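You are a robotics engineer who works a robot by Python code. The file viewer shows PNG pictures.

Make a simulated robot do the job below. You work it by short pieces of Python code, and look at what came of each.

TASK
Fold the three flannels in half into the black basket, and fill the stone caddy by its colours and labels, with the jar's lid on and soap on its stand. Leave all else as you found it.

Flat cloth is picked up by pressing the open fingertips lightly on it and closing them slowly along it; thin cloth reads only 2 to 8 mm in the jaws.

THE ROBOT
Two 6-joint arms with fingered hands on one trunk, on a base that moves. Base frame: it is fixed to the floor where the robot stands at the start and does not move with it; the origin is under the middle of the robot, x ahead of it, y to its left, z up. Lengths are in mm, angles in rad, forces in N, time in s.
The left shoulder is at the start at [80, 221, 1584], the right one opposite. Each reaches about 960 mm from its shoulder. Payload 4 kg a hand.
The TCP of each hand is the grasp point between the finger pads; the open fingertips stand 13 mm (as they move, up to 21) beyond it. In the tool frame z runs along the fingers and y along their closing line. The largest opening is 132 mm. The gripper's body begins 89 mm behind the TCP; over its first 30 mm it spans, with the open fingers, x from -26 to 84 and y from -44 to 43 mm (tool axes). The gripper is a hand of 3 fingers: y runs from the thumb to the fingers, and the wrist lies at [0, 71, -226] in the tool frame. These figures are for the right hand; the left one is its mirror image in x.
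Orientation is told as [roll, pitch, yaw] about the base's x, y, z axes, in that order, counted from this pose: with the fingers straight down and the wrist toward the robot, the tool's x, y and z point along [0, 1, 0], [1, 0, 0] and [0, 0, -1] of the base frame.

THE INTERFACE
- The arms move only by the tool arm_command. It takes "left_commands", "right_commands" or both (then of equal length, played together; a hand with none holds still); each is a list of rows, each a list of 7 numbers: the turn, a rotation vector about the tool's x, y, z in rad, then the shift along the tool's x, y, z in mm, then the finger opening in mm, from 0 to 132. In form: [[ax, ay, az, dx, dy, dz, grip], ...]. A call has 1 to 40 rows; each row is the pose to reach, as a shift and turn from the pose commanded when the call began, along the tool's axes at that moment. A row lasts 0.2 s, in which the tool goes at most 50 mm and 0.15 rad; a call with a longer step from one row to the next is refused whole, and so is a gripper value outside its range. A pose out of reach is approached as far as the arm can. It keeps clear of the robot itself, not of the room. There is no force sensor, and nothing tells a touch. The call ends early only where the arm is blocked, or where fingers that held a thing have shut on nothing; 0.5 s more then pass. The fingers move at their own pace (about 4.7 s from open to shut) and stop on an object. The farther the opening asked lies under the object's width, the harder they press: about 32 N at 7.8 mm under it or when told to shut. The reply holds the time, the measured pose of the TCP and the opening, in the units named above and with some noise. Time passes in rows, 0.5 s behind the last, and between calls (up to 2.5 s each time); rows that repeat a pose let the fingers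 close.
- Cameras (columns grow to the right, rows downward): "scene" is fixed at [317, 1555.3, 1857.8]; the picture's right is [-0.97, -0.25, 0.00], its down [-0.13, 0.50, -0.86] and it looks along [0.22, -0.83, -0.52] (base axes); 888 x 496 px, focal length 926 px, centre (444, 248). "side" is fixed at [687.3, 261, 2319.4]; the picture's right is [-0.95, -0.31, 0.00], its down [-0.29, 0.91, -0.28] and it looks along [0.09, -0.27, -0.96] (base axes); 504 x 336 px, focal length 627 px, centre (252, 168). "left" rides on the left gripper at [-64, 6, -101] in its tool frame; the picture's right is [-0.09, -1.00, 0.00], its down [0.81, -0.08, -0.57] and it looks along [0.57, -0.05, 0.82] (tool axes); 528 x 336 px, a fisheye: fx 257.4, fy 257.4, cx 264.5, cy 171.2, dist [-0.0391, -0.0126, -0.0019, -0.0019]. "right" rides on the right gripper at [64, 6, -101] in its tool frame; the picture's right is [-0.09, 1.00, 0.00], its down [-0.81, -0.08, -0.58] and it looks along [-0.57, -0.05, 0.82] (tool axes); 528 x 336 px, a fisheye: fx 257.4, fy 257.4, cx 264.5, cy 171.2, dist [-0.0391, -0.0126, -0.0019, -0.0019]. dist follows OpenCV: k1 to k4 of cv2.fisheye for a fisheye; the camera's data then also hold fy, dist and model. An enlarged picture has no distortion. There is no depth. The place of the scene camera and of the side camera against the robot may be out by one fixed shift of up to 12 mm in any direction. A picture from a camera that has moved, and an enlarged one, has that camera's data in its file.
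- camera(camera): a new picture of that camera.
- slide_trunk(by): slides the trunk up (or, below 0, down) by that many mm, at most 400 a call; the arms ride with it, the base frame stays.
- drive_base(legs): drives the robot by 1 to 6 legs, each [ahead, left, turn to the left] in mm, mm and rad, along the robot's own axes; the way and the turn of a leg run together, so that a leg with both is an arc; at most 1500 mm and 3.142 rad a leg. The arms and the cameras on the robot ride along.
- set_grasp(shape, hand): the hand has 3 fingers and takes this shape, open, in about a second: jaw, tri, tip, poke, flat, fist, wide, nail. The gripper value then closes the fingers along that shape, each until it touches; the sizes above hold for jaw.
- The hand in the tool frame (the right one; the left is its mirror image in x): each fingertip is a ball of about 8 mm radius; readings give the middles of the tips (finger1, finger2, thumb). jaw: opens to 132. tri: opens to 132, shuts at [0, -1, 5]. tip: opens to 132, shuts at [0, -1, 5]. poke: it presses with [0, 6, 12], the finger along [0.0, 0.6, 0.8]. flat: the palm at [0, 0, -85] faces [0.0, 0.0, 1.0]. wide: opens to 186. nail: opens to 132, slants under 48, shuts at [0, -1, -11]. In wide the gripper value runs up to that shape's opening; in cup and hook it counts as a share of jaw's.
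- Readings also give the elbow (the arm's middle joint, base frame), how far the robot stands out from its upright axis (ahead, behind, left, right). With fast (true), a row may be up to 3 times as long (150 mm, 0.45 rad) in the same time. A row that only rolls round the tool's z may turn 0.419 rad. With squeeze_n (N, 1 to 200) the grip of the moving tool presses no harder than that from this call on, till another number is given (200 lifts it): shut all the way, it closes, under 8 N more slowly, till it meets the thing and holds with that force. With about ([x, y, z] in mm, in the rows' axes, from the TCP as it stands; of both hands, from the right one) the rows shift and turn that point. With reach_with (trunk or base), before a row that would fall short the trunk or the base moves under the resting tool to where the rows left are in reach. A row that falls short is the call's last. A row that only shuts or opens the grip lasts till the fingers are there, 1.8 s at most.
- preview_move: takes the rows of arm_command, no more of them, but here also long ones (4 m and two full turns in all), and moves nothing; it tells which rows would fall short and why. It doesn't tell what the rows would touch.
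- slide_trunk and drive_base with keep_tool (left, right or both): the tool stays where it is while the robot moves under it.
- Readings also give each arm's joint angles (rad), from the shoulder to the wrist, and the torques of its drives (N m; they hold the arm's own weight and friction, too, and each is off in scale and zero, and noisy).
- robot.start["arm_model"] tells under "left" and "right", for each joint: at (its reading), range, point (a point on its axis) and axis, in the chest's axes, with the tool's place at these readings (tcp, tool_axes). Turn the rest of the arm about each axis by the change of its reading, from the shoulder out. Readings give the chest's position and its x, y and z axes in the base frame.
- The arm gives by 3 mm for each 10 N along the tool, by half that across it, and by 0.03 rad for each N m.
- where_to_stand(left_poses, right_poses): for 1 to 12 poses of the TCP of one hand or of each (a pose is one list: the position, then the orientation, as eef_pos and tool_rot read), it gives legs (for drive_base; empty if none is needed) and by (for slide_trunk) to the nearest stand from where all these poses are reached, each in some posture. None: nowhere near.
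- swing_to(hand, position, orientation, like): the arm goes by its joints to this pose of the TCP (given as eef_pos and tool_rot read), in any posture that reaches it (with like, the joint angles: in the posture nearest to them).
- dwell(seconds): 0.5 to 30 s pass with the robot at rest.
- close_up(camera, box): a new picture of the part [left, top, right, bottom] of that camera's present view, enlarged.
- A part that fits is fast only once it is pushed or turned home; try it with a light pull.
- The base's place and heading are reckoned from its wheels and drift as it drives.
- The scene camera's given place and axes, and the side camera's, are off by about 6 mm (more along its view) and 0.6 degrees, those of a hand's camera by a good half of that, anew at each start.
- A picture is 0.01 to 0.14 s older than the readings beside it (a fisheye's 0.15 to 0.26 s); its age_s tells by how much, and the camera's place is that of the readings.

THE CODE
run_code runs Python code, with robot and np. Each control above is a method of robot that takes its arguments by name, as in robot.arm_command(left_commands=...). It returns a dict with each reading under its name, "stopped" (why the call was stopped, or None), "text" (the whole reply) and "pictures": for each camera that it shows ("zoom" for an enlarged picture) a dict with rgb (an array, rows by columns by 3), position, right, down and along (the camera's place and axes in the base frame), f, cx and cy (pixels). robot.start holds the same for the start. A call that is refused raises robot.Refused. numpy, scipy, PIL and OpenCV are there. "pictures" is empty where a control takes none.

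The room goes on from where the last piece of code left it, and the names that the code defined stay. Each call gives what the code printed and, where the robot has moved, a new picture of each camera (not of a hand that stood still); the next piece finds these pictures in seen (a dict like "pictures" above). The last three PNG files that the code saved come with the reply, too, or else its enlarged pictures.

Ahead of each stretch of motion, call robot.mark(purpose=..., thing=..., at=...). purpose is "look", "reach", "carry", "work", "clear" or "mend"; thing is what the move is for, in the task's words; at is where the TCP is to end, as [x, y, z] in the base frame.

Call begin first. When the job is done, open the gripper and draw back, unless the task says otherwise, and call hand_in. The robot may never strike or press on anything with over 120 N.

Request:
begin()

```text
The code runs in /workdir/runs/start0.
clock: 0.0
left_eef_pos: [442.2, 593.5, 994.7]
left_tool_rot: [0.0, 0.002, 0.0]
left_gripper_width: 131.8
left_shape: jaw
left_fingertips: [[-12.1, 74.1, 4.3], [11.6, 73.5, 4.7], [0.3, -75.3, 4.1]]
left_joint angles: [0.714, 0.555, 0.0, 0.944, -0.483, -2.014, -0.808]
left_joint torques: [-0.22, 18.2, -0.06, 6.54, -0.31, -0.28, -0.08]
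left_elbow: [254.0, 371.0, 1285.0]
right_eef_pos: [617.1, -315.0, 995.8]
right_tool_rot: [-0.002, 0.0, 0.002]
right_gripper_width: 131.8
right_shape: jaw
right_fingertips: [[11.9, 74.1, 5.2], [-11.8, 73.7, 5.8], [-0.3, -74.6, 4.4]]
right_joint angles: [0.155, 0.768, 0.0, 0.567, -0.112, -2.021, -0.169]
right_joint torques: [0.67, 21.43, -0.34, 6.08, -0.05, -0.39, -0.09]
right_elbow: [364.0, -265.0, 1340.0]
trunk travel left (down, up): [-836.0, 4.0]
robot x, y, heading: [-0.7, 0.3, 0.001]
stands out: [750.0, 290.0, 650.0, 360.0]
chest position: [5.0, 1.2, 1583.6]
chest axes: [[1.0, 0.0, -0.0032], [0.0, 1.0, -0.0007], [0.0032, 0.0007, 1.0]]
at 0 s; pictures: scene, right, left, side
```

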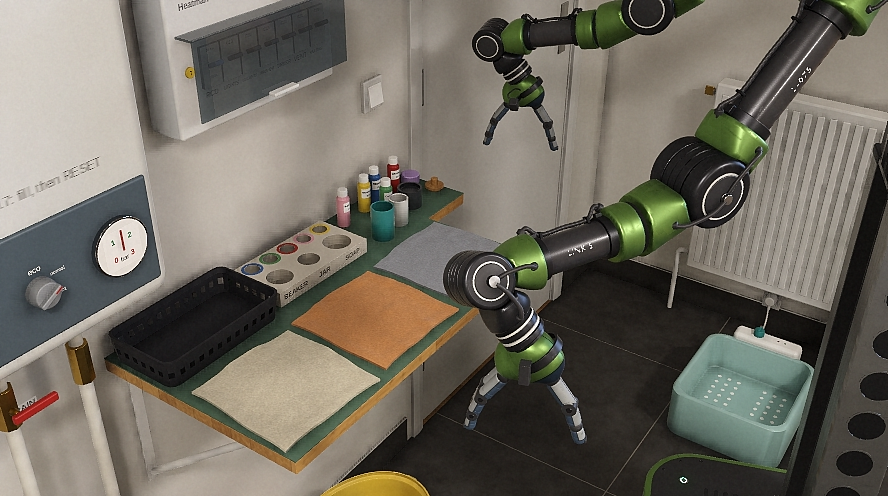

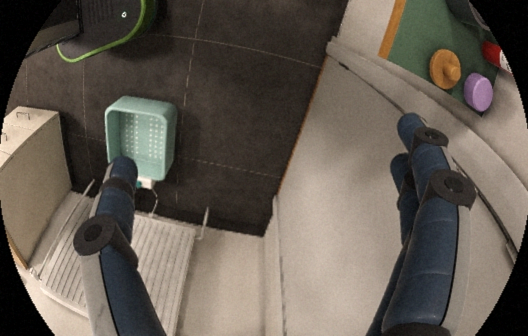

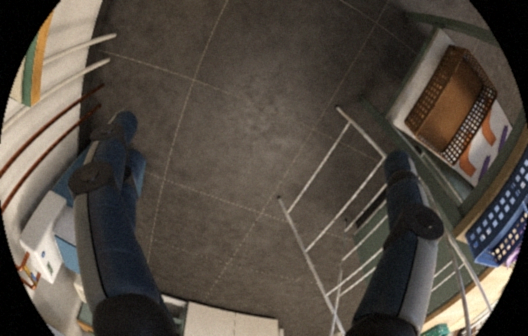

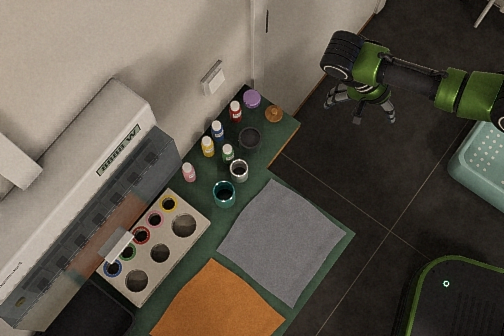

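```python
import json, os
print(robot.start.keys())
for k,v in robot.start['pictures'].items():
    print(k, {a:(b if a!='rgb' else b.shape) for a,b in v.items()})
print(json.dumps(robot.start['arm_model'], default=lambda o:o.tolist()))
r=robot.close_up(camera='scene', box=[310,135,480,260])
r=robot.close_up(camera='scene', box=[220,205,390,320])
r=robot.close_up(camera='side', box=[170,80,310,220])
```

```text
dict_keys(['stopped', 'text', 'clock', 'left_eef_pos', 'left_tool_rot', 'left_gripper_width', 'left_shape', 'left_fingertips', 'left_joint angles', 'left_joint torques', 'left_elbow', 'right_eef_pos', 'right_tool_rot', 'right_gripper_width', 'right_shape', 'right_fingertips', 'right_joint angles', 'right_joint torques', 'right_elbow', 'trunk travel left (down, up)', 'robot x, y, heading', 'stands out', 'chest position', 'chest axes', 'pictures', 'arm_model'])
scene {'position': array([ 317. , 1555.3, 1857.8]), 'right': array([-0.9678, -0.2519,  0.    ]), 'down': array([-0.1299,  0.4992, -0.8567]), 'along': array([ 0.2158, -0.8291, -0.5159]), 'f': 925.5, 'cx': 444.0, 'cy': 248.0, 'age_s': 0.067, 'rgb': (496, 888, 3)}
right {'position': array([ 623.5, -250.3, 1096.8]), 'right': array([ 9.96e-01, -8.98e-02,  2.00e-04]), 'down': array([-0.0736, -0.8146,  0.5754]), 'along': array([-0.0516, -0.5731, -0.818 ]), 'f': 257.4, 'cx': 264.5, 'cy': 171.2, 'fy': 257.4, 'dist': array([-0.0391, -0.0126, -0.0019, -0.0019]), 'model': 'fisheye', 'age_s': 0.2, 'rgb': (336, 528, 3)}
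left {'position': array([ 449.3,  530.9, 1094.8]), 'right': array([-9.956e-01, -9.410e-02,  9.000e-04]), 'down': array([-0.0764,  0.814 ,  0.5759]), 'along': array([-0.0548,  0.5732, -0.8176]), 'f': 257.4, 'cx': 264.5, 'cy': 171.2, 'fy': 257.4, 'dist': array([-0.0391, -0.0126, -0.0019, -0.0019]), 'model': 'fisheye', 'age_s': 0.222, 'rgb': (336, 528, 3)}
side {'position': array([ 687.3,  261. , 2319.4]), 'right': array([-0.9523, -0.3052,  0.    ]), 'down': array([-0.2927,  0.9131, -0.2839]), 'along': array([ 0.0867, -0.2703, -0.9589]), 'f': 627.0, 'cx': 252.0, 'cy': 168.0, 'age_s': 0.115, 'rgb': (336, 504, 3)}
{"left": {"at": [0.71384, 0.55467, 0.0, 0.94405, -0.48328, -2.01376, -0.80739], "range": [[-1.8675, 1.8675], [-1.15192, 2.16421], [0.0, 0.0], [0.03491, 2.56563], [-2.86234, 2.86234], [-2.00713, 2.00713], [-3.00197, 3.00197]], "point": [[74.6, 219.6, 104.2], [75.0, 219.7, 0.5], [120.0, 258.5, -94.9], [249.5, 370.3, -297.6], [330.1, 440.0, -343.0], [505.5, 591.9, -359.1], [460.7, 591.9, -413.0]], "axis": [[-0.0032, -0.0007, 1.0], [0.6548, -0.7558, 0.0015], [0.0, 0.0, 0.0], [0.6548, -0.7558, 0.0015], [-0.7541, -0.6531, 0.0692], [0.5559, -0.6908, -0.4623], [0.6392, -0.0002, 0.769]], "slides": [false, false, false, false, false, false, false], "tcp": [435.8, 592.0, -585.1], "tool_axes": [[-0.0004, 1.0, 0.0006], [1.0, 0.0004, 0.0046], [0.0046, 0.0006, -1.0]]}, "right": {"at": [0.15516, 0.7676, 0.0, 0.56741, -0.11257, -2.02161, -0.16965], "range": [[-1.8675, 1.8675], [-1.15192, 2.16421], [0.0, 0.0], [0.03491, 2.56563], [-2.86234, 2.86234], [-2.00713, 2.00713], [-3.00197, 3.00197]], "point": [[74.6, -222.1, 103.8], [75.0, -222.0, 0.2], [152.4, -234.0, -80.5], [360.0, -266.3, -242.4], [456.5, -281.3, -304.6], [680.1, -316.2, -358.3], [635.4, -316.3, -412.1]], "axis": [[0.0032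, 0.0007, -1.0], [-0.1546, -0.988, -0.0012], [0.0, 0.0, 0.0], [-0.1546, -0.988, -0.0012], [0.9614, -0.1501, -0.2307], [-0.128, -0.9859, 0.1081], [-0.6382, -0.0015, -0.7699]], "slides": [false, false, false, false, false, false, false], "tcp": [610.8, -316.4, -584.3], "tool_axes": [[-0.0021, 1.0, -0.0003], [1.0, 0.0021, 0.006], [0.006, -0.0003, -1.0]]}}
at 0 s; pictures: 002_zoom.png, 003_zoom.png, 004_zoom.png
```

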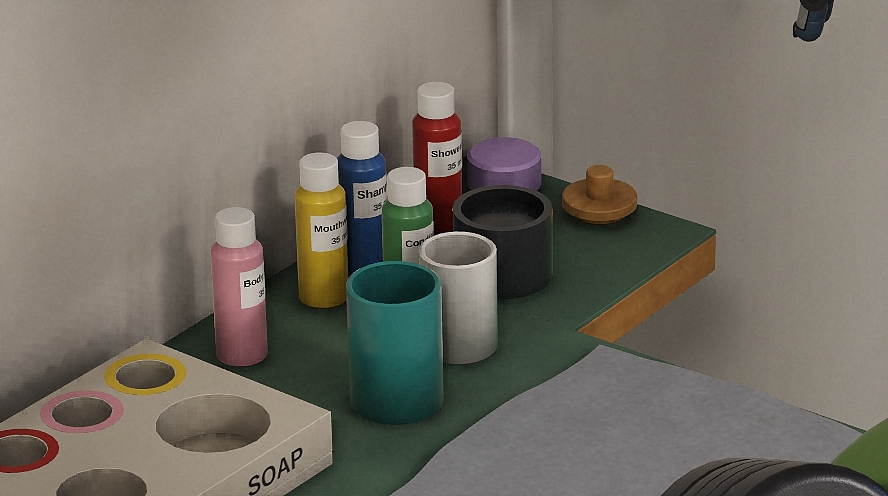

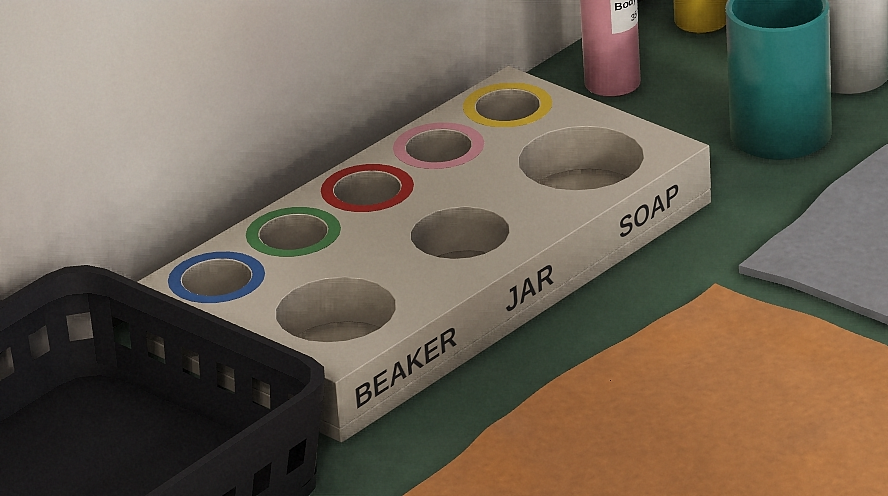

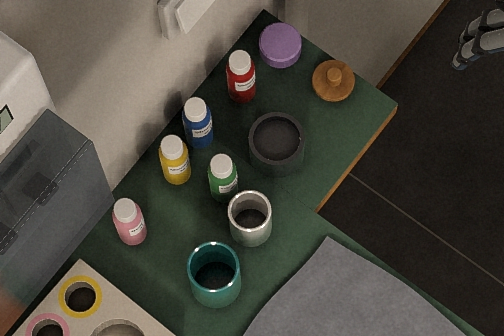

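```python
import cv2
from PIL import Image, ImageDraw
from scipy.spatial.transform import Rotation as Rot
np.set_printoptions(precision=1, suppress=True, linewidth=160)
def ray(p,u,v):
    x=(u-p['cx'])/p['f']; y=(v-p['cy'])/p.get('fy',p['f'])
    if p.get('model')=='fisheye':
        td=np.hypot(x,y); k=p['dist']; t=td
        for _ in range(30):
            t=td/(1+k[0]*t**2+k[1]*t**4+k[2]*t**6+k[3]*t**8)
        s=np.sin(t)/max(td,1e-9); d=np.array([x*s,y*s,np.cos(t)])
    else: d=np.array([x,y,1.])
    d=d[0]*np.array(p['right'])+d[1]*np.array(p['down'])+d[2]*np.array(p['along'])
    return np.array(p['position'],float), d/np.linalg.norm(d)
def proj(p,X):
    d=np.array(X,float)-p['position']
    x,y,z=d@p['right'],d@p['down'],d@p['along']
    if p.get('model')=='fisheye':
        r=np.hypot(x,y); t=np.arctan2(r,z); k=p['dist']
        td=t*(1+k[0]*t**2+k[1]*t**4+k[2]*t**6+k[3]*t**8)
        return np.array([p['cx']+p['f']*td*x/r,p['cy']+p['fy']*td*y/r])
    return np.array([p['cx']+p['f']*x/z,p['cy']+p['f']*y/z])
def onz(p,u,v,z):
    o,d=ray(p,u,v); return o+d*(z-o[2])/d[2]
def tri(*obs):
    A=np.zeros((3,3));b=np.zeros(3);R=[]
    for p,u,v in obs:
        o,d=ray(p,u,v);M=np.eye(3)-np.outer(d,d);A+=M;b+=M@o;R.append((o,M))
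    X=np.linalg.solve(A,b)
    return X,[round(float(np.linalg.norm(M@(X-o))),1) for o,M in R]
def zoom(cam,box):
    return robot.close_up(camera=cam,box=box)['pictures']['zoom']
def save(p,name,scale=1):
    im=Image.fromarray(p['rgb'] if isinstance(p,dict) else p)
    if scale!=1: im=im.resize((int(im.width*scale),int(im.height*scale)),Image.LANCZOS)
    im.save(name)
S0=robot.start['pictures']['scene']; D0=robot.start['pictures']['side']
sA=zoom('scene',[310,135,480,260]); sB=zoom('scene',[220,205,390,320])
dA=zoom('side',[195,80,305,153]); dB=zoom('side',[172,140,282,213]); dC=zoom('side',[70,180,250,320])
for p in (sA,sB,dA,dB,dC): print({a:(b if a!='rgb' else b.shape) for a,b in p.items()})
save(dA,'dA.png',2);save(dB,'dB.png',2);save(dC,'dC.png',2)
```

```text
{'position': array([ 317. , 1555.3, 1857.8]), 'right': array([-1. , -0.3,  0. ]), 'down': array([-0.1,  0.5, -0.9]), 'along': array([ 0.2, -0.8, -0.5]), 'f': 3672.6, 'cx': 638.4, 'cy': 448.4, 'age_s': 0.067, 'rgb': (496, 888, 3)}
{'position': array([ 317. , 1555.3, 1857.8]), 'right': array([-1. , -0.3,  0. ]), 'down': array([-0.1,  0.5, -0.9]), 'along': array([ 0.2, -0.8, -0.5]), 'f': 3991.9, 'cx': 1043.5, 'cy': 185.5, 'age_s': 0.067, 'rgb': (496, 888, 3)}
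{'position': array([ 687.3,  261. , 2319.4]), 'right': array([-1. , -0.3,  0. ]), 'down': array([-0.3,  0.9, -0.3]), 'along': array([ 0.1, -0.3, -1. ]), 'f': 2872.7, 'cx': 261.2, 'cy': 404.0, 'age_s': 0.115, 'rgb': (336, 504, 3)}
{'position': array([ 687.3,  261. , 2319.4]), 'right': array([-1. , -0.3,  0. ]), 'down': array([-0.3,  0.9, -0.3]), 'along': array([ 0.1, -0.3, -1. ]), 'f': 2872.7, 'cx': 366.5, 'cy': 129.1, 'age_s': 0.115, 'rgb': (336, 504, 3)}
{'position': array([ 687.3,  261. , 2319.4]), 'right': array([-1. , -0.3,  0. ]), 'down': array([-0.3,  0.9, -0.3]), 'along': array([ 0.1, -0.3, -1. ]), 'f': 1504.8, 'cx': 472.8, 'cy': -28.8, 'age_s': 0.115, 'rgb': (336, 504, 3)}
at 0 s; pictures: dA.png, dB.png, dC.png
```

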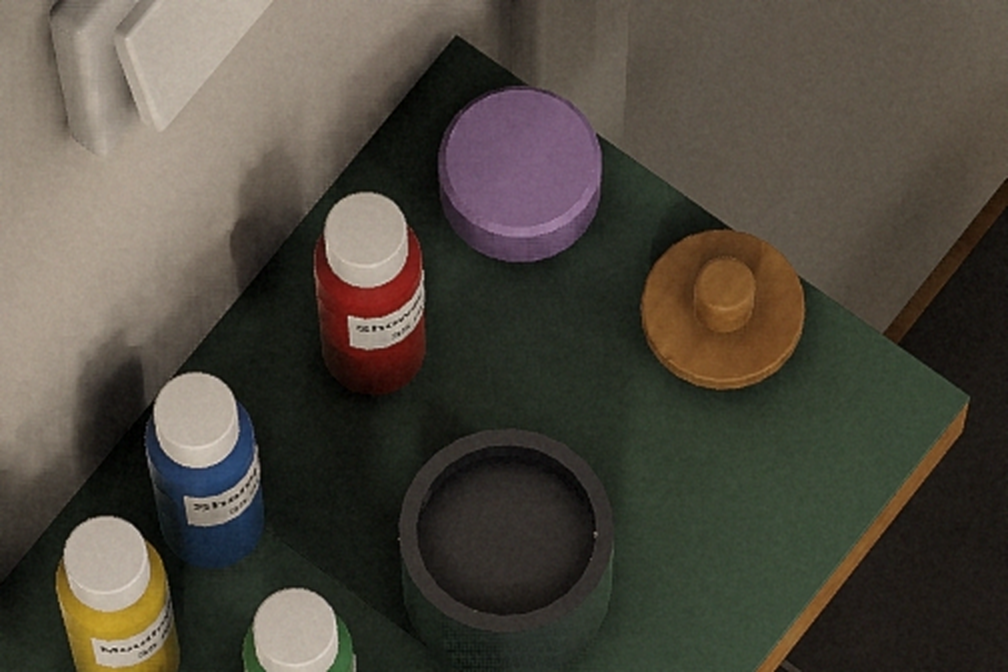

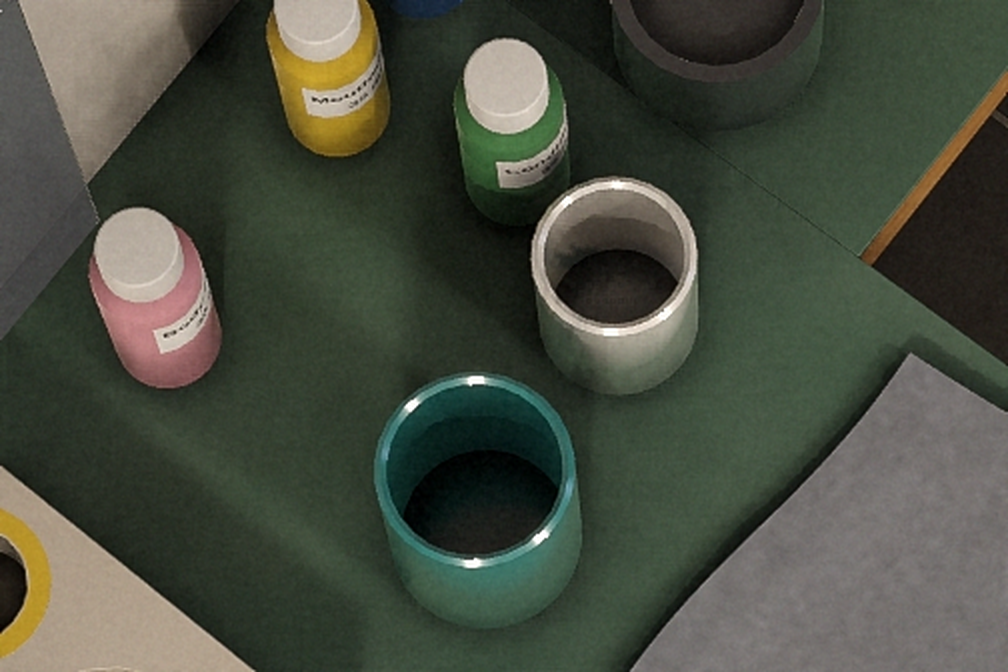

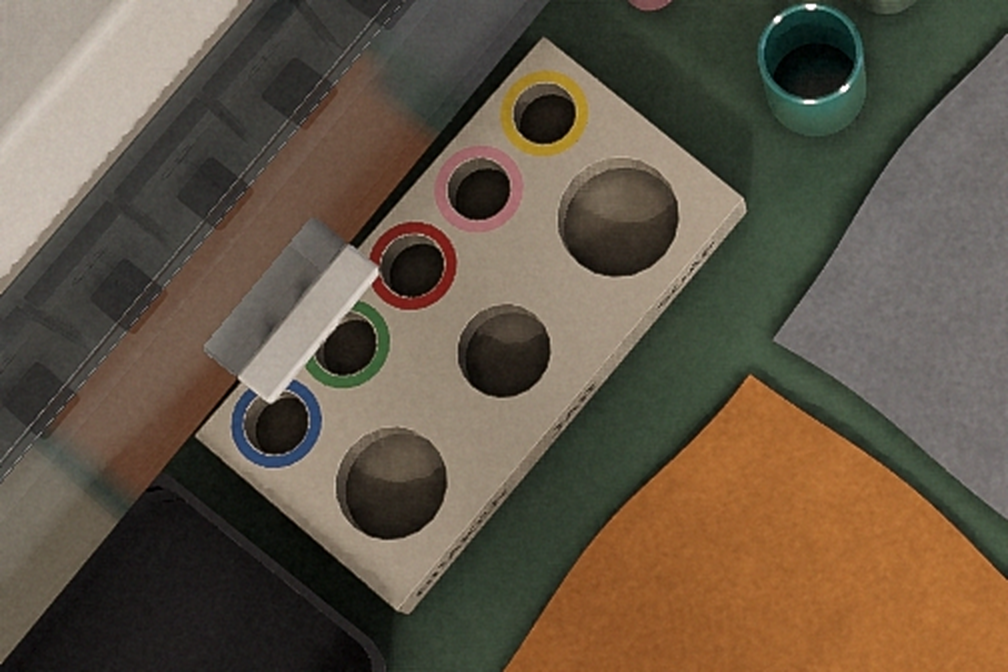

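```python
pts={'red':((sA,435.5,88),(dA,183,114.5)),'blue':((sA,360,127),(dA,97.5,205.5)),'yellow':((sA,319,159),(dA,53,277.5)),
'green':((sA,406,173),(dB,253,38.5)),'pink':((sA,235,214),(dB,69,123)),'soap':((sA,504,152),(dA,260.5,78.5)),
'lid':((sA,600,170),(dA,362.5,142.5)),'stand':((sA,502,206),(dA,253.5,264)),'jar':((sA,458,249),(dB,307.5,128)),'beaker':((sA,394,283),(dB,237.5,235)),
'tcorner':((sA,716,229),(dA,485,199)),'inner':((sA,581,331),(dB,431,129)),
'c1':((sB,512,66),(dC,272.5,18.5)),'c2':((sB,710,144),(dC,372.5,99)),'c3':((sB,339,380),(dC,198.5,303.5)),
'hy':((sB,507,104),(dC,272,56.5)),'hp':((sB,438,145),(dC,239.5,94.5)),'hr':((sB,367,187),(dC,206.5,133)),'hg':((sB,293,231),(dC,173,172)),'hb':((sB,216,277),(dC,138.5,211.5)),
'hsoap':((sB,581,157),(dC,309,108)),'hjar':((sB,460,232),(dC,252,175)),'hbeaker':((sB,335,309),(dC,195.5,241)),
'grey_c':((sB,739,266),(dC,387.5,170)),'or_c':((sB,716,284),(dC,375.5,187)),'grey_c2':((sA,600,345),(dB,455.5,176))}
P={}
for k,o in pts.items():
    P[k],e=tri(*o); print(k,P[k],e)
sC=zoom('scene',[90,250,400,490]); sD=zoom('scene',[280,200,540,390]); dD=zoom('side',[130,160,380,336])
save(sC,'sC.png');save(sD,'sD.png');save(dD,'dD.png',2)
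```

```text
red [ 902.  -257.3  952.7] [6.2, 6.2]
blue [ 927.5 -196.9  953.4] [6.0, 6.0]
yellow [ 936.6 -153.6  953.2] [6.2, 6.2]
green [ 885.4 -150.1  953. ] [6.2, 6.2]
pink [958.6 -80.2 953. ] [6.4, 6.4]
soap [ 879.1 -314.5  887.6] [6.5, 6.5]
lid [ 815.  -293.5  894.2] [6.1, 6.1]
stand [ 847.8 -205.3  910.3] [6.4, 6.4]
jar [ 847.8 -121.5  925.9] [6.2, 6.2]
beaker [862.3 -55.  937.9] [6.1, 6.1]
tcorner [ 745.1 -293.9  864.7] [6.3, 6.3]
inner [ 791.1 -158.6  863.2] [4.8, 4.8]
c1 [993.2 -32.4 897.8] [6.1, 6.1]
c2 [874.9  13.6 897.5] [6.6, 6.6]
c3 [965.6 244.9 897.2] [6.2, 6.2]
hy [981.2   3.8 898.2] [6.7, 6.7]
hp [998.3  48.7 898.2] [6.9, 6.9]
hr [1015.4   93.6  898.4] [7.0, 7.0]
hg [1032.6  138.4  898.3] [7.2, 7.2]
hb [1050.2  183.2  898. ] [7.2, 7.2]
hsoap [930.   40.5 897.3] [6.5, 6.5]
hjar [960.  117.8 897.1] [6.6, 6.6]
hbeaker [989.3 192.3 896.8] [6.9, 6.9]
grey_c [842.5  70.4 868.9] [7.0, 7.0]
or_c [847.7  89.5 869.9] [6.5, 6.5]
grey_c2 [ 772.3 -135.7  869.6] [6.4, 6.4]
at 0 s; pictures: sC.png, sD.png, dD.png
```

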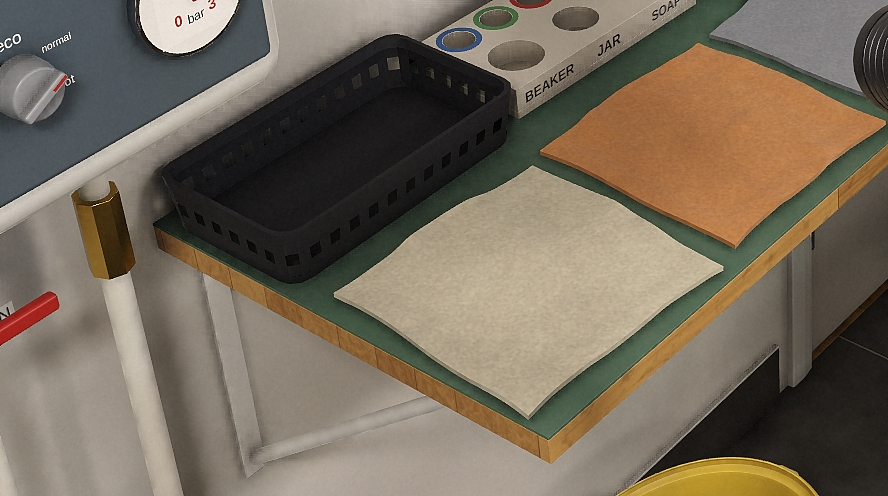

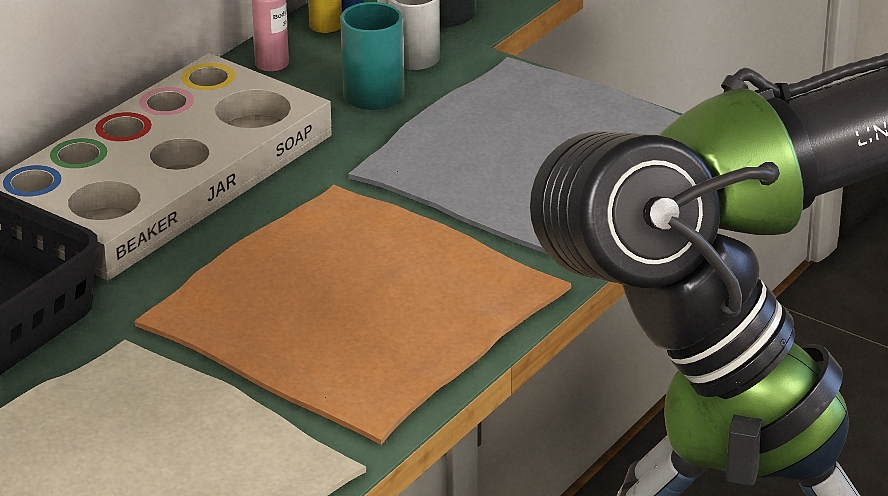

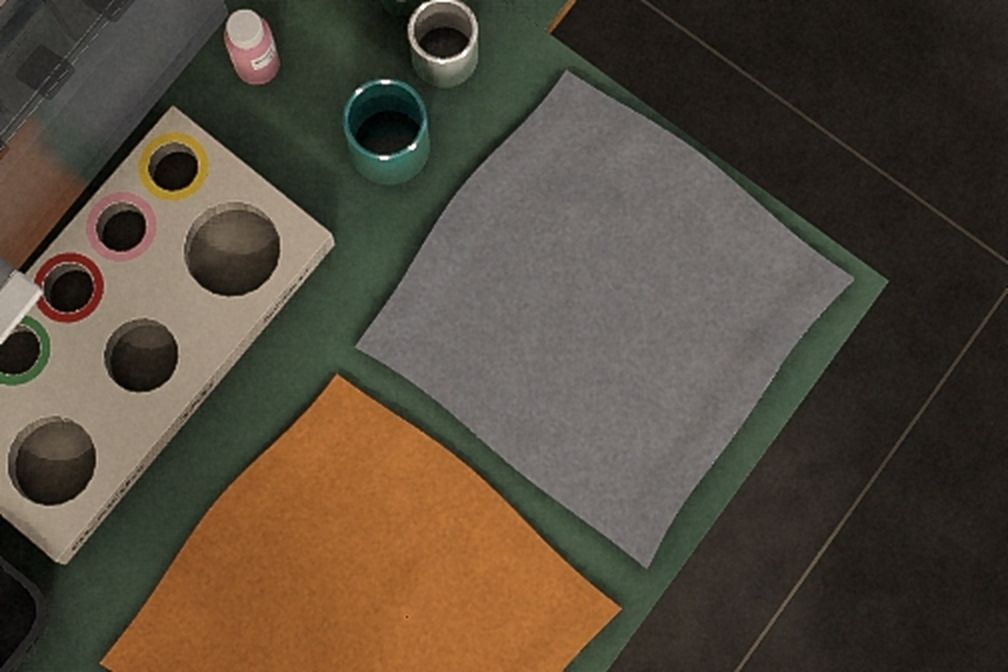

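```python
TH=-0.365
U=np.array([np.cos(TH),np.sin(TH),0]);W=np.array([-np.sin(TH),np.cos(TH),0]);Z=np.array([0,0,1.])
def T(X): X=np.array(X,float); return np.array([X@U,X@W,X[2]])
def B(t): return t[0]*U+t[1]*W+t[2]*Z
for k,v in P.items(): print(k,T(v))
print('scene on z')
for n,(p,u,v,z) in dict(t_fl=(sC,549,436,864),t_bl=(sC,153,224,864),tc=(sA,716,229,864),inner=(sA,581,331,864),
  b1=(sC,334,293,869),b2=(sC,531,166,869),b3=(sC,723,267,869),b4=(sC,528,415,869),
  o1=(sC,541,151,869),o2=(sC,699,43,869),o3=(sC,886,121,869),o4=(sC,735,244,869),
  g1=(sD,349,175,869),g2=(sD,507,57,869)).items(): print(n,T(onz(p,u,v,z)))
print('side on z')
for n,(u,v,z) in dict(g1=(356,346,869),g2=(568,69,869),g3=(854,278,869),g4=(647,568,869),o2=(337,374,869),o3=(621,607,869),o1=(101,662,869),tfr=(888,281,864),inner=(549,34,864)).items(): print(n,T(onz(dD,u/2,v/2,z)))
sE=zoom('scene',[130,0,420,160]); dE=zoom('side',[0,50,260,336]); sF=zoom('scene',[0,130,300,400])
save(sE,'sE.png');save(dE,'dE.png',2);save(sF,'sF.png')
```

```text
red [934.5  81.6 952.7]
blue [936.7 147.2 953.4]
yellow [929.8 190.9 953.2]
green [880.7 175.8 953. ]
pink [924.1 267.2 953. ]
soap [933.4  20.  887.6]
lid [866.1  16.7 894.2]
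stand [865.2 110.8 910.3]
jar [835.3 189.1 925.9]
beaker [825.1 256.5 937.9]
tcorner [801.   -8.6 864.7]
inner [795.6 134.2 863.2]
c1 [939.3 324.3 897.8]
c2 [812.4 325.  897.5]
c3 [814.6 573.5 897.2]
hy [915.2 353.8 898.2]
hp [915.2 401.9 898.2]
hr [915.1 449.9 898.4]
hg [915.2 497.9 898.3]
hb [915.7 546.  898. ]
hsoap [854.3 369.8 897.3]
hjar [854.7 452.8 897.1]
hbeaker [855.5 532.8 896.8]
grey_c [761.8 366.4 868.9]
or_c [759.9 386.2 869.9]
grey_c2 [769.8 148.9 869.6]
scene on z
t_fl [520.1 858.2 864. ]
t_bl [964.1 867.9 864. ]
tc [806.4  -5.4 864. ]
inner [798.5 138.3 864. ]
b1 [766.2 843.9 869. ]
b2 [757.9 628.  869. ]
b3 [534.4 638.6 869. ]
b4 [543.7 854.8 869. ]
o1 [766.3 606.6 869. ]
o2 [766.  388.2 869. ]
o3 [544.7 391.6 869. ]
o4 [545.  609.6 869. ]
g1 [766.4 371.3 869. ]
g2 [776. 152. 869.]
side on z
g1 [757.1 362.1 869. ]
g2 [764.5 144.1 869. ]
g3 [545.5 139.  869. ]
g4 [538.3 356.  869. ]
o2 [755.2 382.4 869. ]
o3 [536.6 383.4 869. ]
o1 [755.2 598.7 869. ]
tfr [528.  126.3 864. ]
inner [788.9 132.3 864. ]
at 0 s; pictures: sE.png, dE.png, sF.png
```

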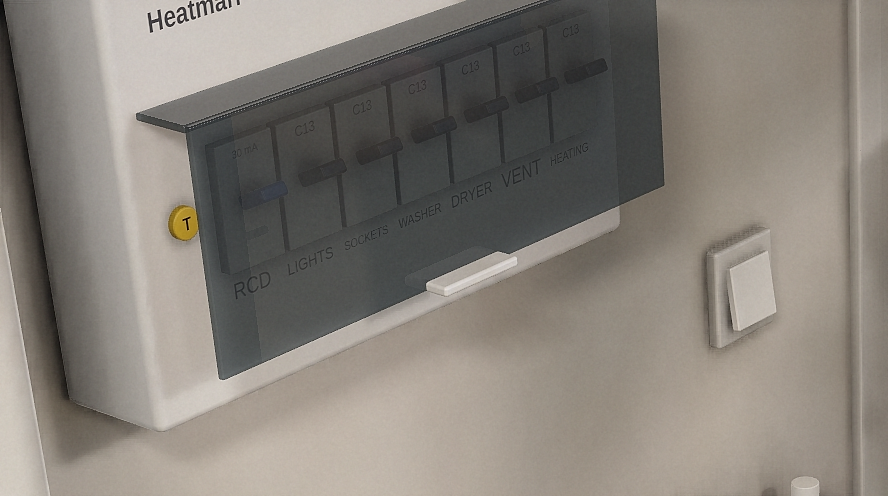

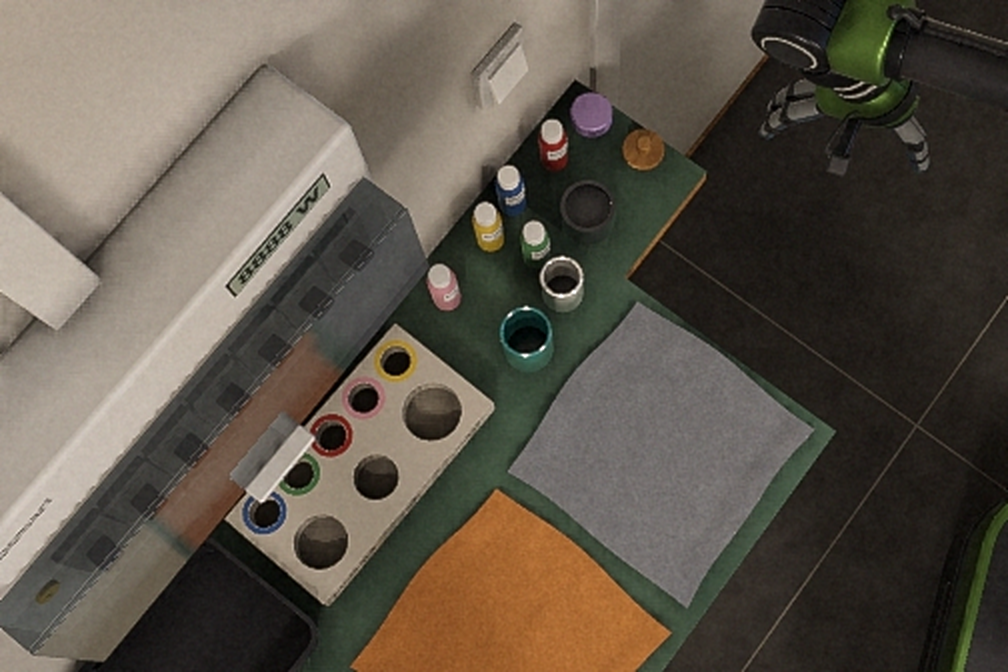

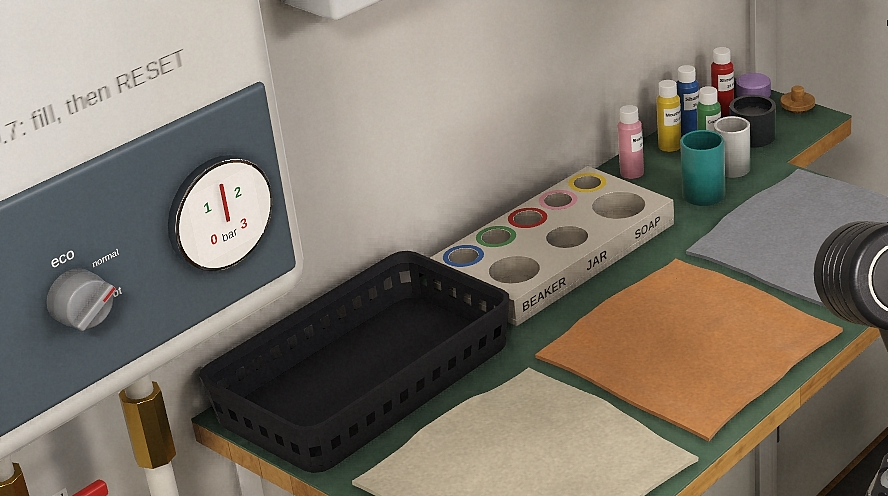

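```python
for k,o in {'cover_br':((sE,664,185),(dE,213.5,137.5)),'cover_tl':((sE,187,130),(dE,16,327.5)),'handle':((sE,517,256),(dE,156.5,217.5)),'switch':((sE,769,250),(dE,260,22))}.items():
    X,e=tri(*o);print(k,T(X),e)
def onu(p,u,v,uu):
    o,d=ray(p,u,v); return o+d*(uu-o@U)/(d@U)
def onw(p,u,v,ww):
    o,d=ray(p,u,v); return o+d*(ww-o@W)/(d@W)
print('fusebox back bottom left',T(onu(sE,70,401,970)))
for uu in (880,890,900): print(' front bottom left',T(onu(sE,162,430,uu)))
print('boiler corner along the ray')
for uu in (700,750,800,850,900,950): print(T(onu(sF,300,275,uu)))
print('pipe', [T(onu(sF,147,440,uu)) for uu in (850,900,940)])
sG=zoom('scene',[98,255,288,395]); save(sG,'sG.png')
a=np.clip(sG['rgb'].astype(float)/255,0,1)**0.5*255; save(a.astype(np.uint8),'sG.png')
dG=zoom('side',[20,280,130,336]); a=np.clip(dG['rgb'].astype(float)/255,0,1)**0.5*255; save(a.astype(np.uint8),'dG.png',2)
save(S0,'S0.png',2)
```

```text
cover_br [ 843.2  324.4 1269.6] [3.9, 3.9]
cover_tl [ 838.4  678.2 1400.3] [5.0, 5.0]
handle [ 829.   467.7 1271.9] [4.5, 4.5]
switch [ 956.6   89.3 1130.3] [4.5, 4.5]
fusebox back bottom left [ 970.   684.2 1224.9]
 front bottom left [ 880.   695.4 1235.5]
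 front bottom left [ 890.   687.7 1230. ]
 front bottom left [ 900.   680.1 1224.5]
boiler corner along the ray
[ 700.   903.7 1145.6]
[ 750.   869.2 1108.4]
[ 800.   834.7 1071.3]
[ 850.   800.1 1034.2]
[900.  765.6 997. ]
[950.  731.1 959.9]
pipe [array([850. , 976.2, 962.5]), array([900. , 949.6, 922.1]), array([940. , 928.3, 889.8])]
at 0 s; pictures: sG.png, dG.png, S0.png
```

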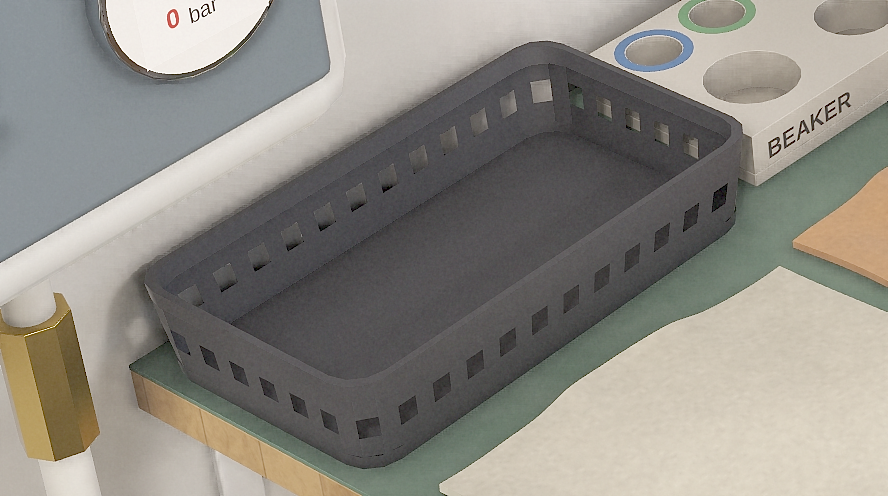

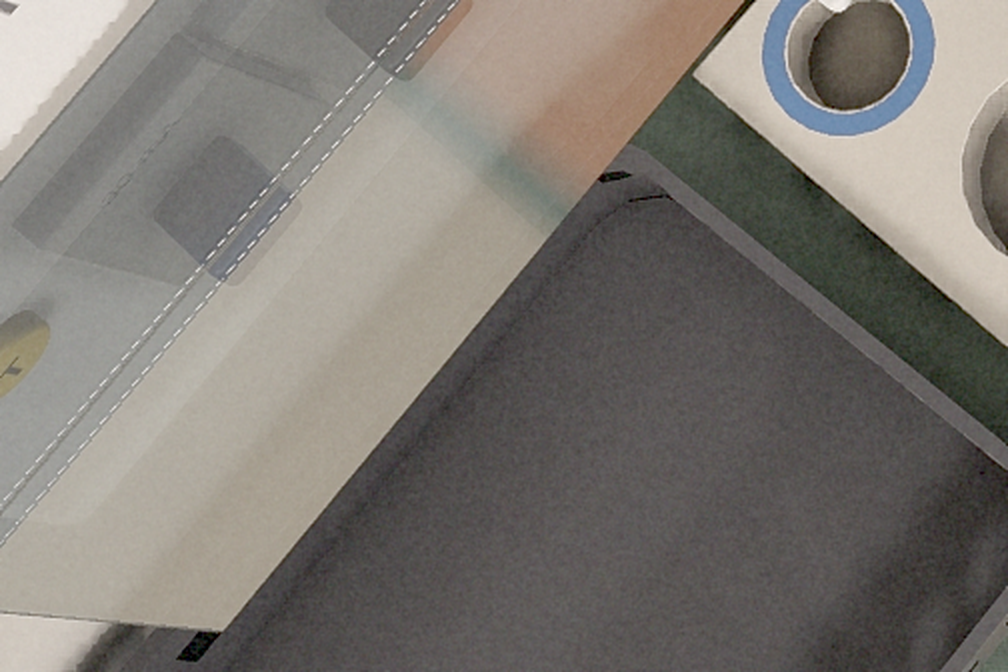

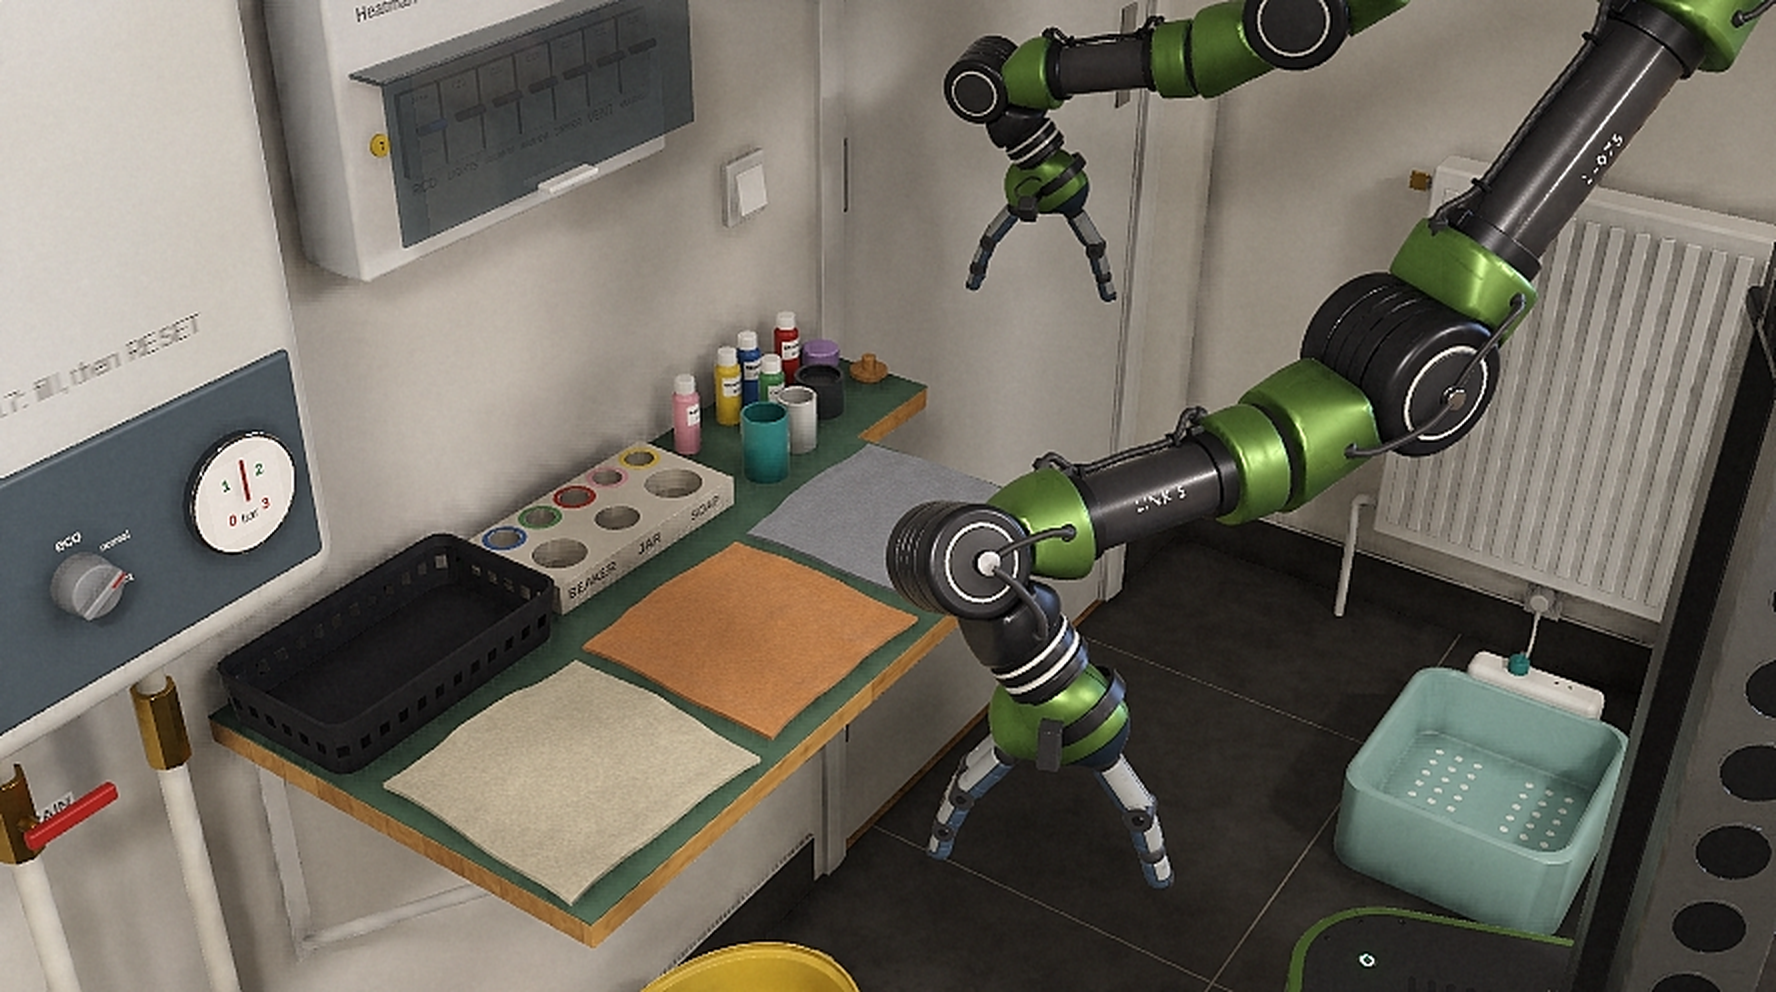

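```python
for z in (910,915,920,925):
    print(z,[T(onz(sG,u,v,z))[:2] for u,v in ((350,160),(600,62),(560,270),(250,333))], T(onz(dG,850/2,330/2,z))[:2],T(onz(dG,975/2,640/2,z))[:2])
print('bottom',[T(onz(sG,u,v,864))[:2] for u,v in ((560,349),(270,422))])
for z in (200,250,300,350): print('bucket',z,[T(onz(S0,u,v,z))[:2] for u,v in ((321,495),(375,471),(428,495))])
for z in (150,200,250,300): print('base',z,[onz(D0,u,v,z)[:2] for u,v in ((396,335),(412,280),(440,256),(503,264))],[onz(S0,u,v,z)[:2] for u,v in ((645,490),(680,455),(786,470))])
L0=robot.start['pictures']['left'];R0=robot.start['pictures']['right']
save(L0,'L0.png',3);save(R0,'R0.png',3)
sH=zoom('scene',[0,300,460,496]);save(sH,'sH.png',2)
```

```text
910 [array([958.6, 726.6]), array([923. , 586.7]), array([800.1, 730.4]), array([882.3, 850.9])] [861.6 590.5] [789.7 625.6]
915 [array([952.1, 731.1]), array([916.7, 591.9]), array([794.5, 734.8]), array([876.3, 854.7])] [860.5 590.2] [788.9 625.1]
920 [array([945.7, 735.5]), array([910.5, 597.1]), array([789. , 739.2]), array([870.2, 858.4])] [859.4 589.8] [788.  624.6]
925 [array([939.3, 739.9]), array([904.3, 602.2]), array([783.4, 743.6]), array([864.2, 862.2])] [858.3 589.5] [787.2 624.1]
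bottom [array([802.5, 735.7]), array([873.1, 856.1])]
bucket 200 [array([911.7, 434.4]), array([856.5, 296.9]), array([702.1, 284.9])]
bucket 250 [array([876.4, 468.6]), array([822.9, 335.2]), array([673.1, 323.6])]
bucket 300 [array([841.1, 502.7]), array([789.2, 373.4]), array([644.1, 362.2])]
bucket 350 [array([805.8, 536.8]), array([755.6, 411.7]), array([615.1, 400.9])]
base 150 [array([247. ,  57.2]), array([ 239.1, -136.7]), array([ 166.2, -246.5]), array([ -47.1, -285.9])] [array([ 251.6, -183.4]), array([ 172.1, -331.5]), array([ -92.5, -344.4])]
base 200 [array([257.1,  61.9]), array([ 249.4, -127.5]), array([ 178.2, -234.8]), array([ -30.2, -273.2])] [array([ 253.5, -132.4]), array([ 176.3, -276.3]), array([ -80.5, -288.7])]
base 250 [array([267.3,  66.6]), array([ 259.7, -118.4]), array([ 190.2, -223.1]), array([ -13.3, -260.6])] [array([255.4, -81.5]), array([ 180.6, -221. ]), array([ -68.5, -233.1])]
base 300 [array([277.4,  71.3]), array([ 270.1, -109.2]), array([ 202.2, -211.4]), array([   3.7, -248. ])] [array([257.3, -30.6]), array([ 184.8, -165.8]), array([ -56.6, -177.5])]
at 0 s; pictures: L0.png, R0.png, sH.png
```

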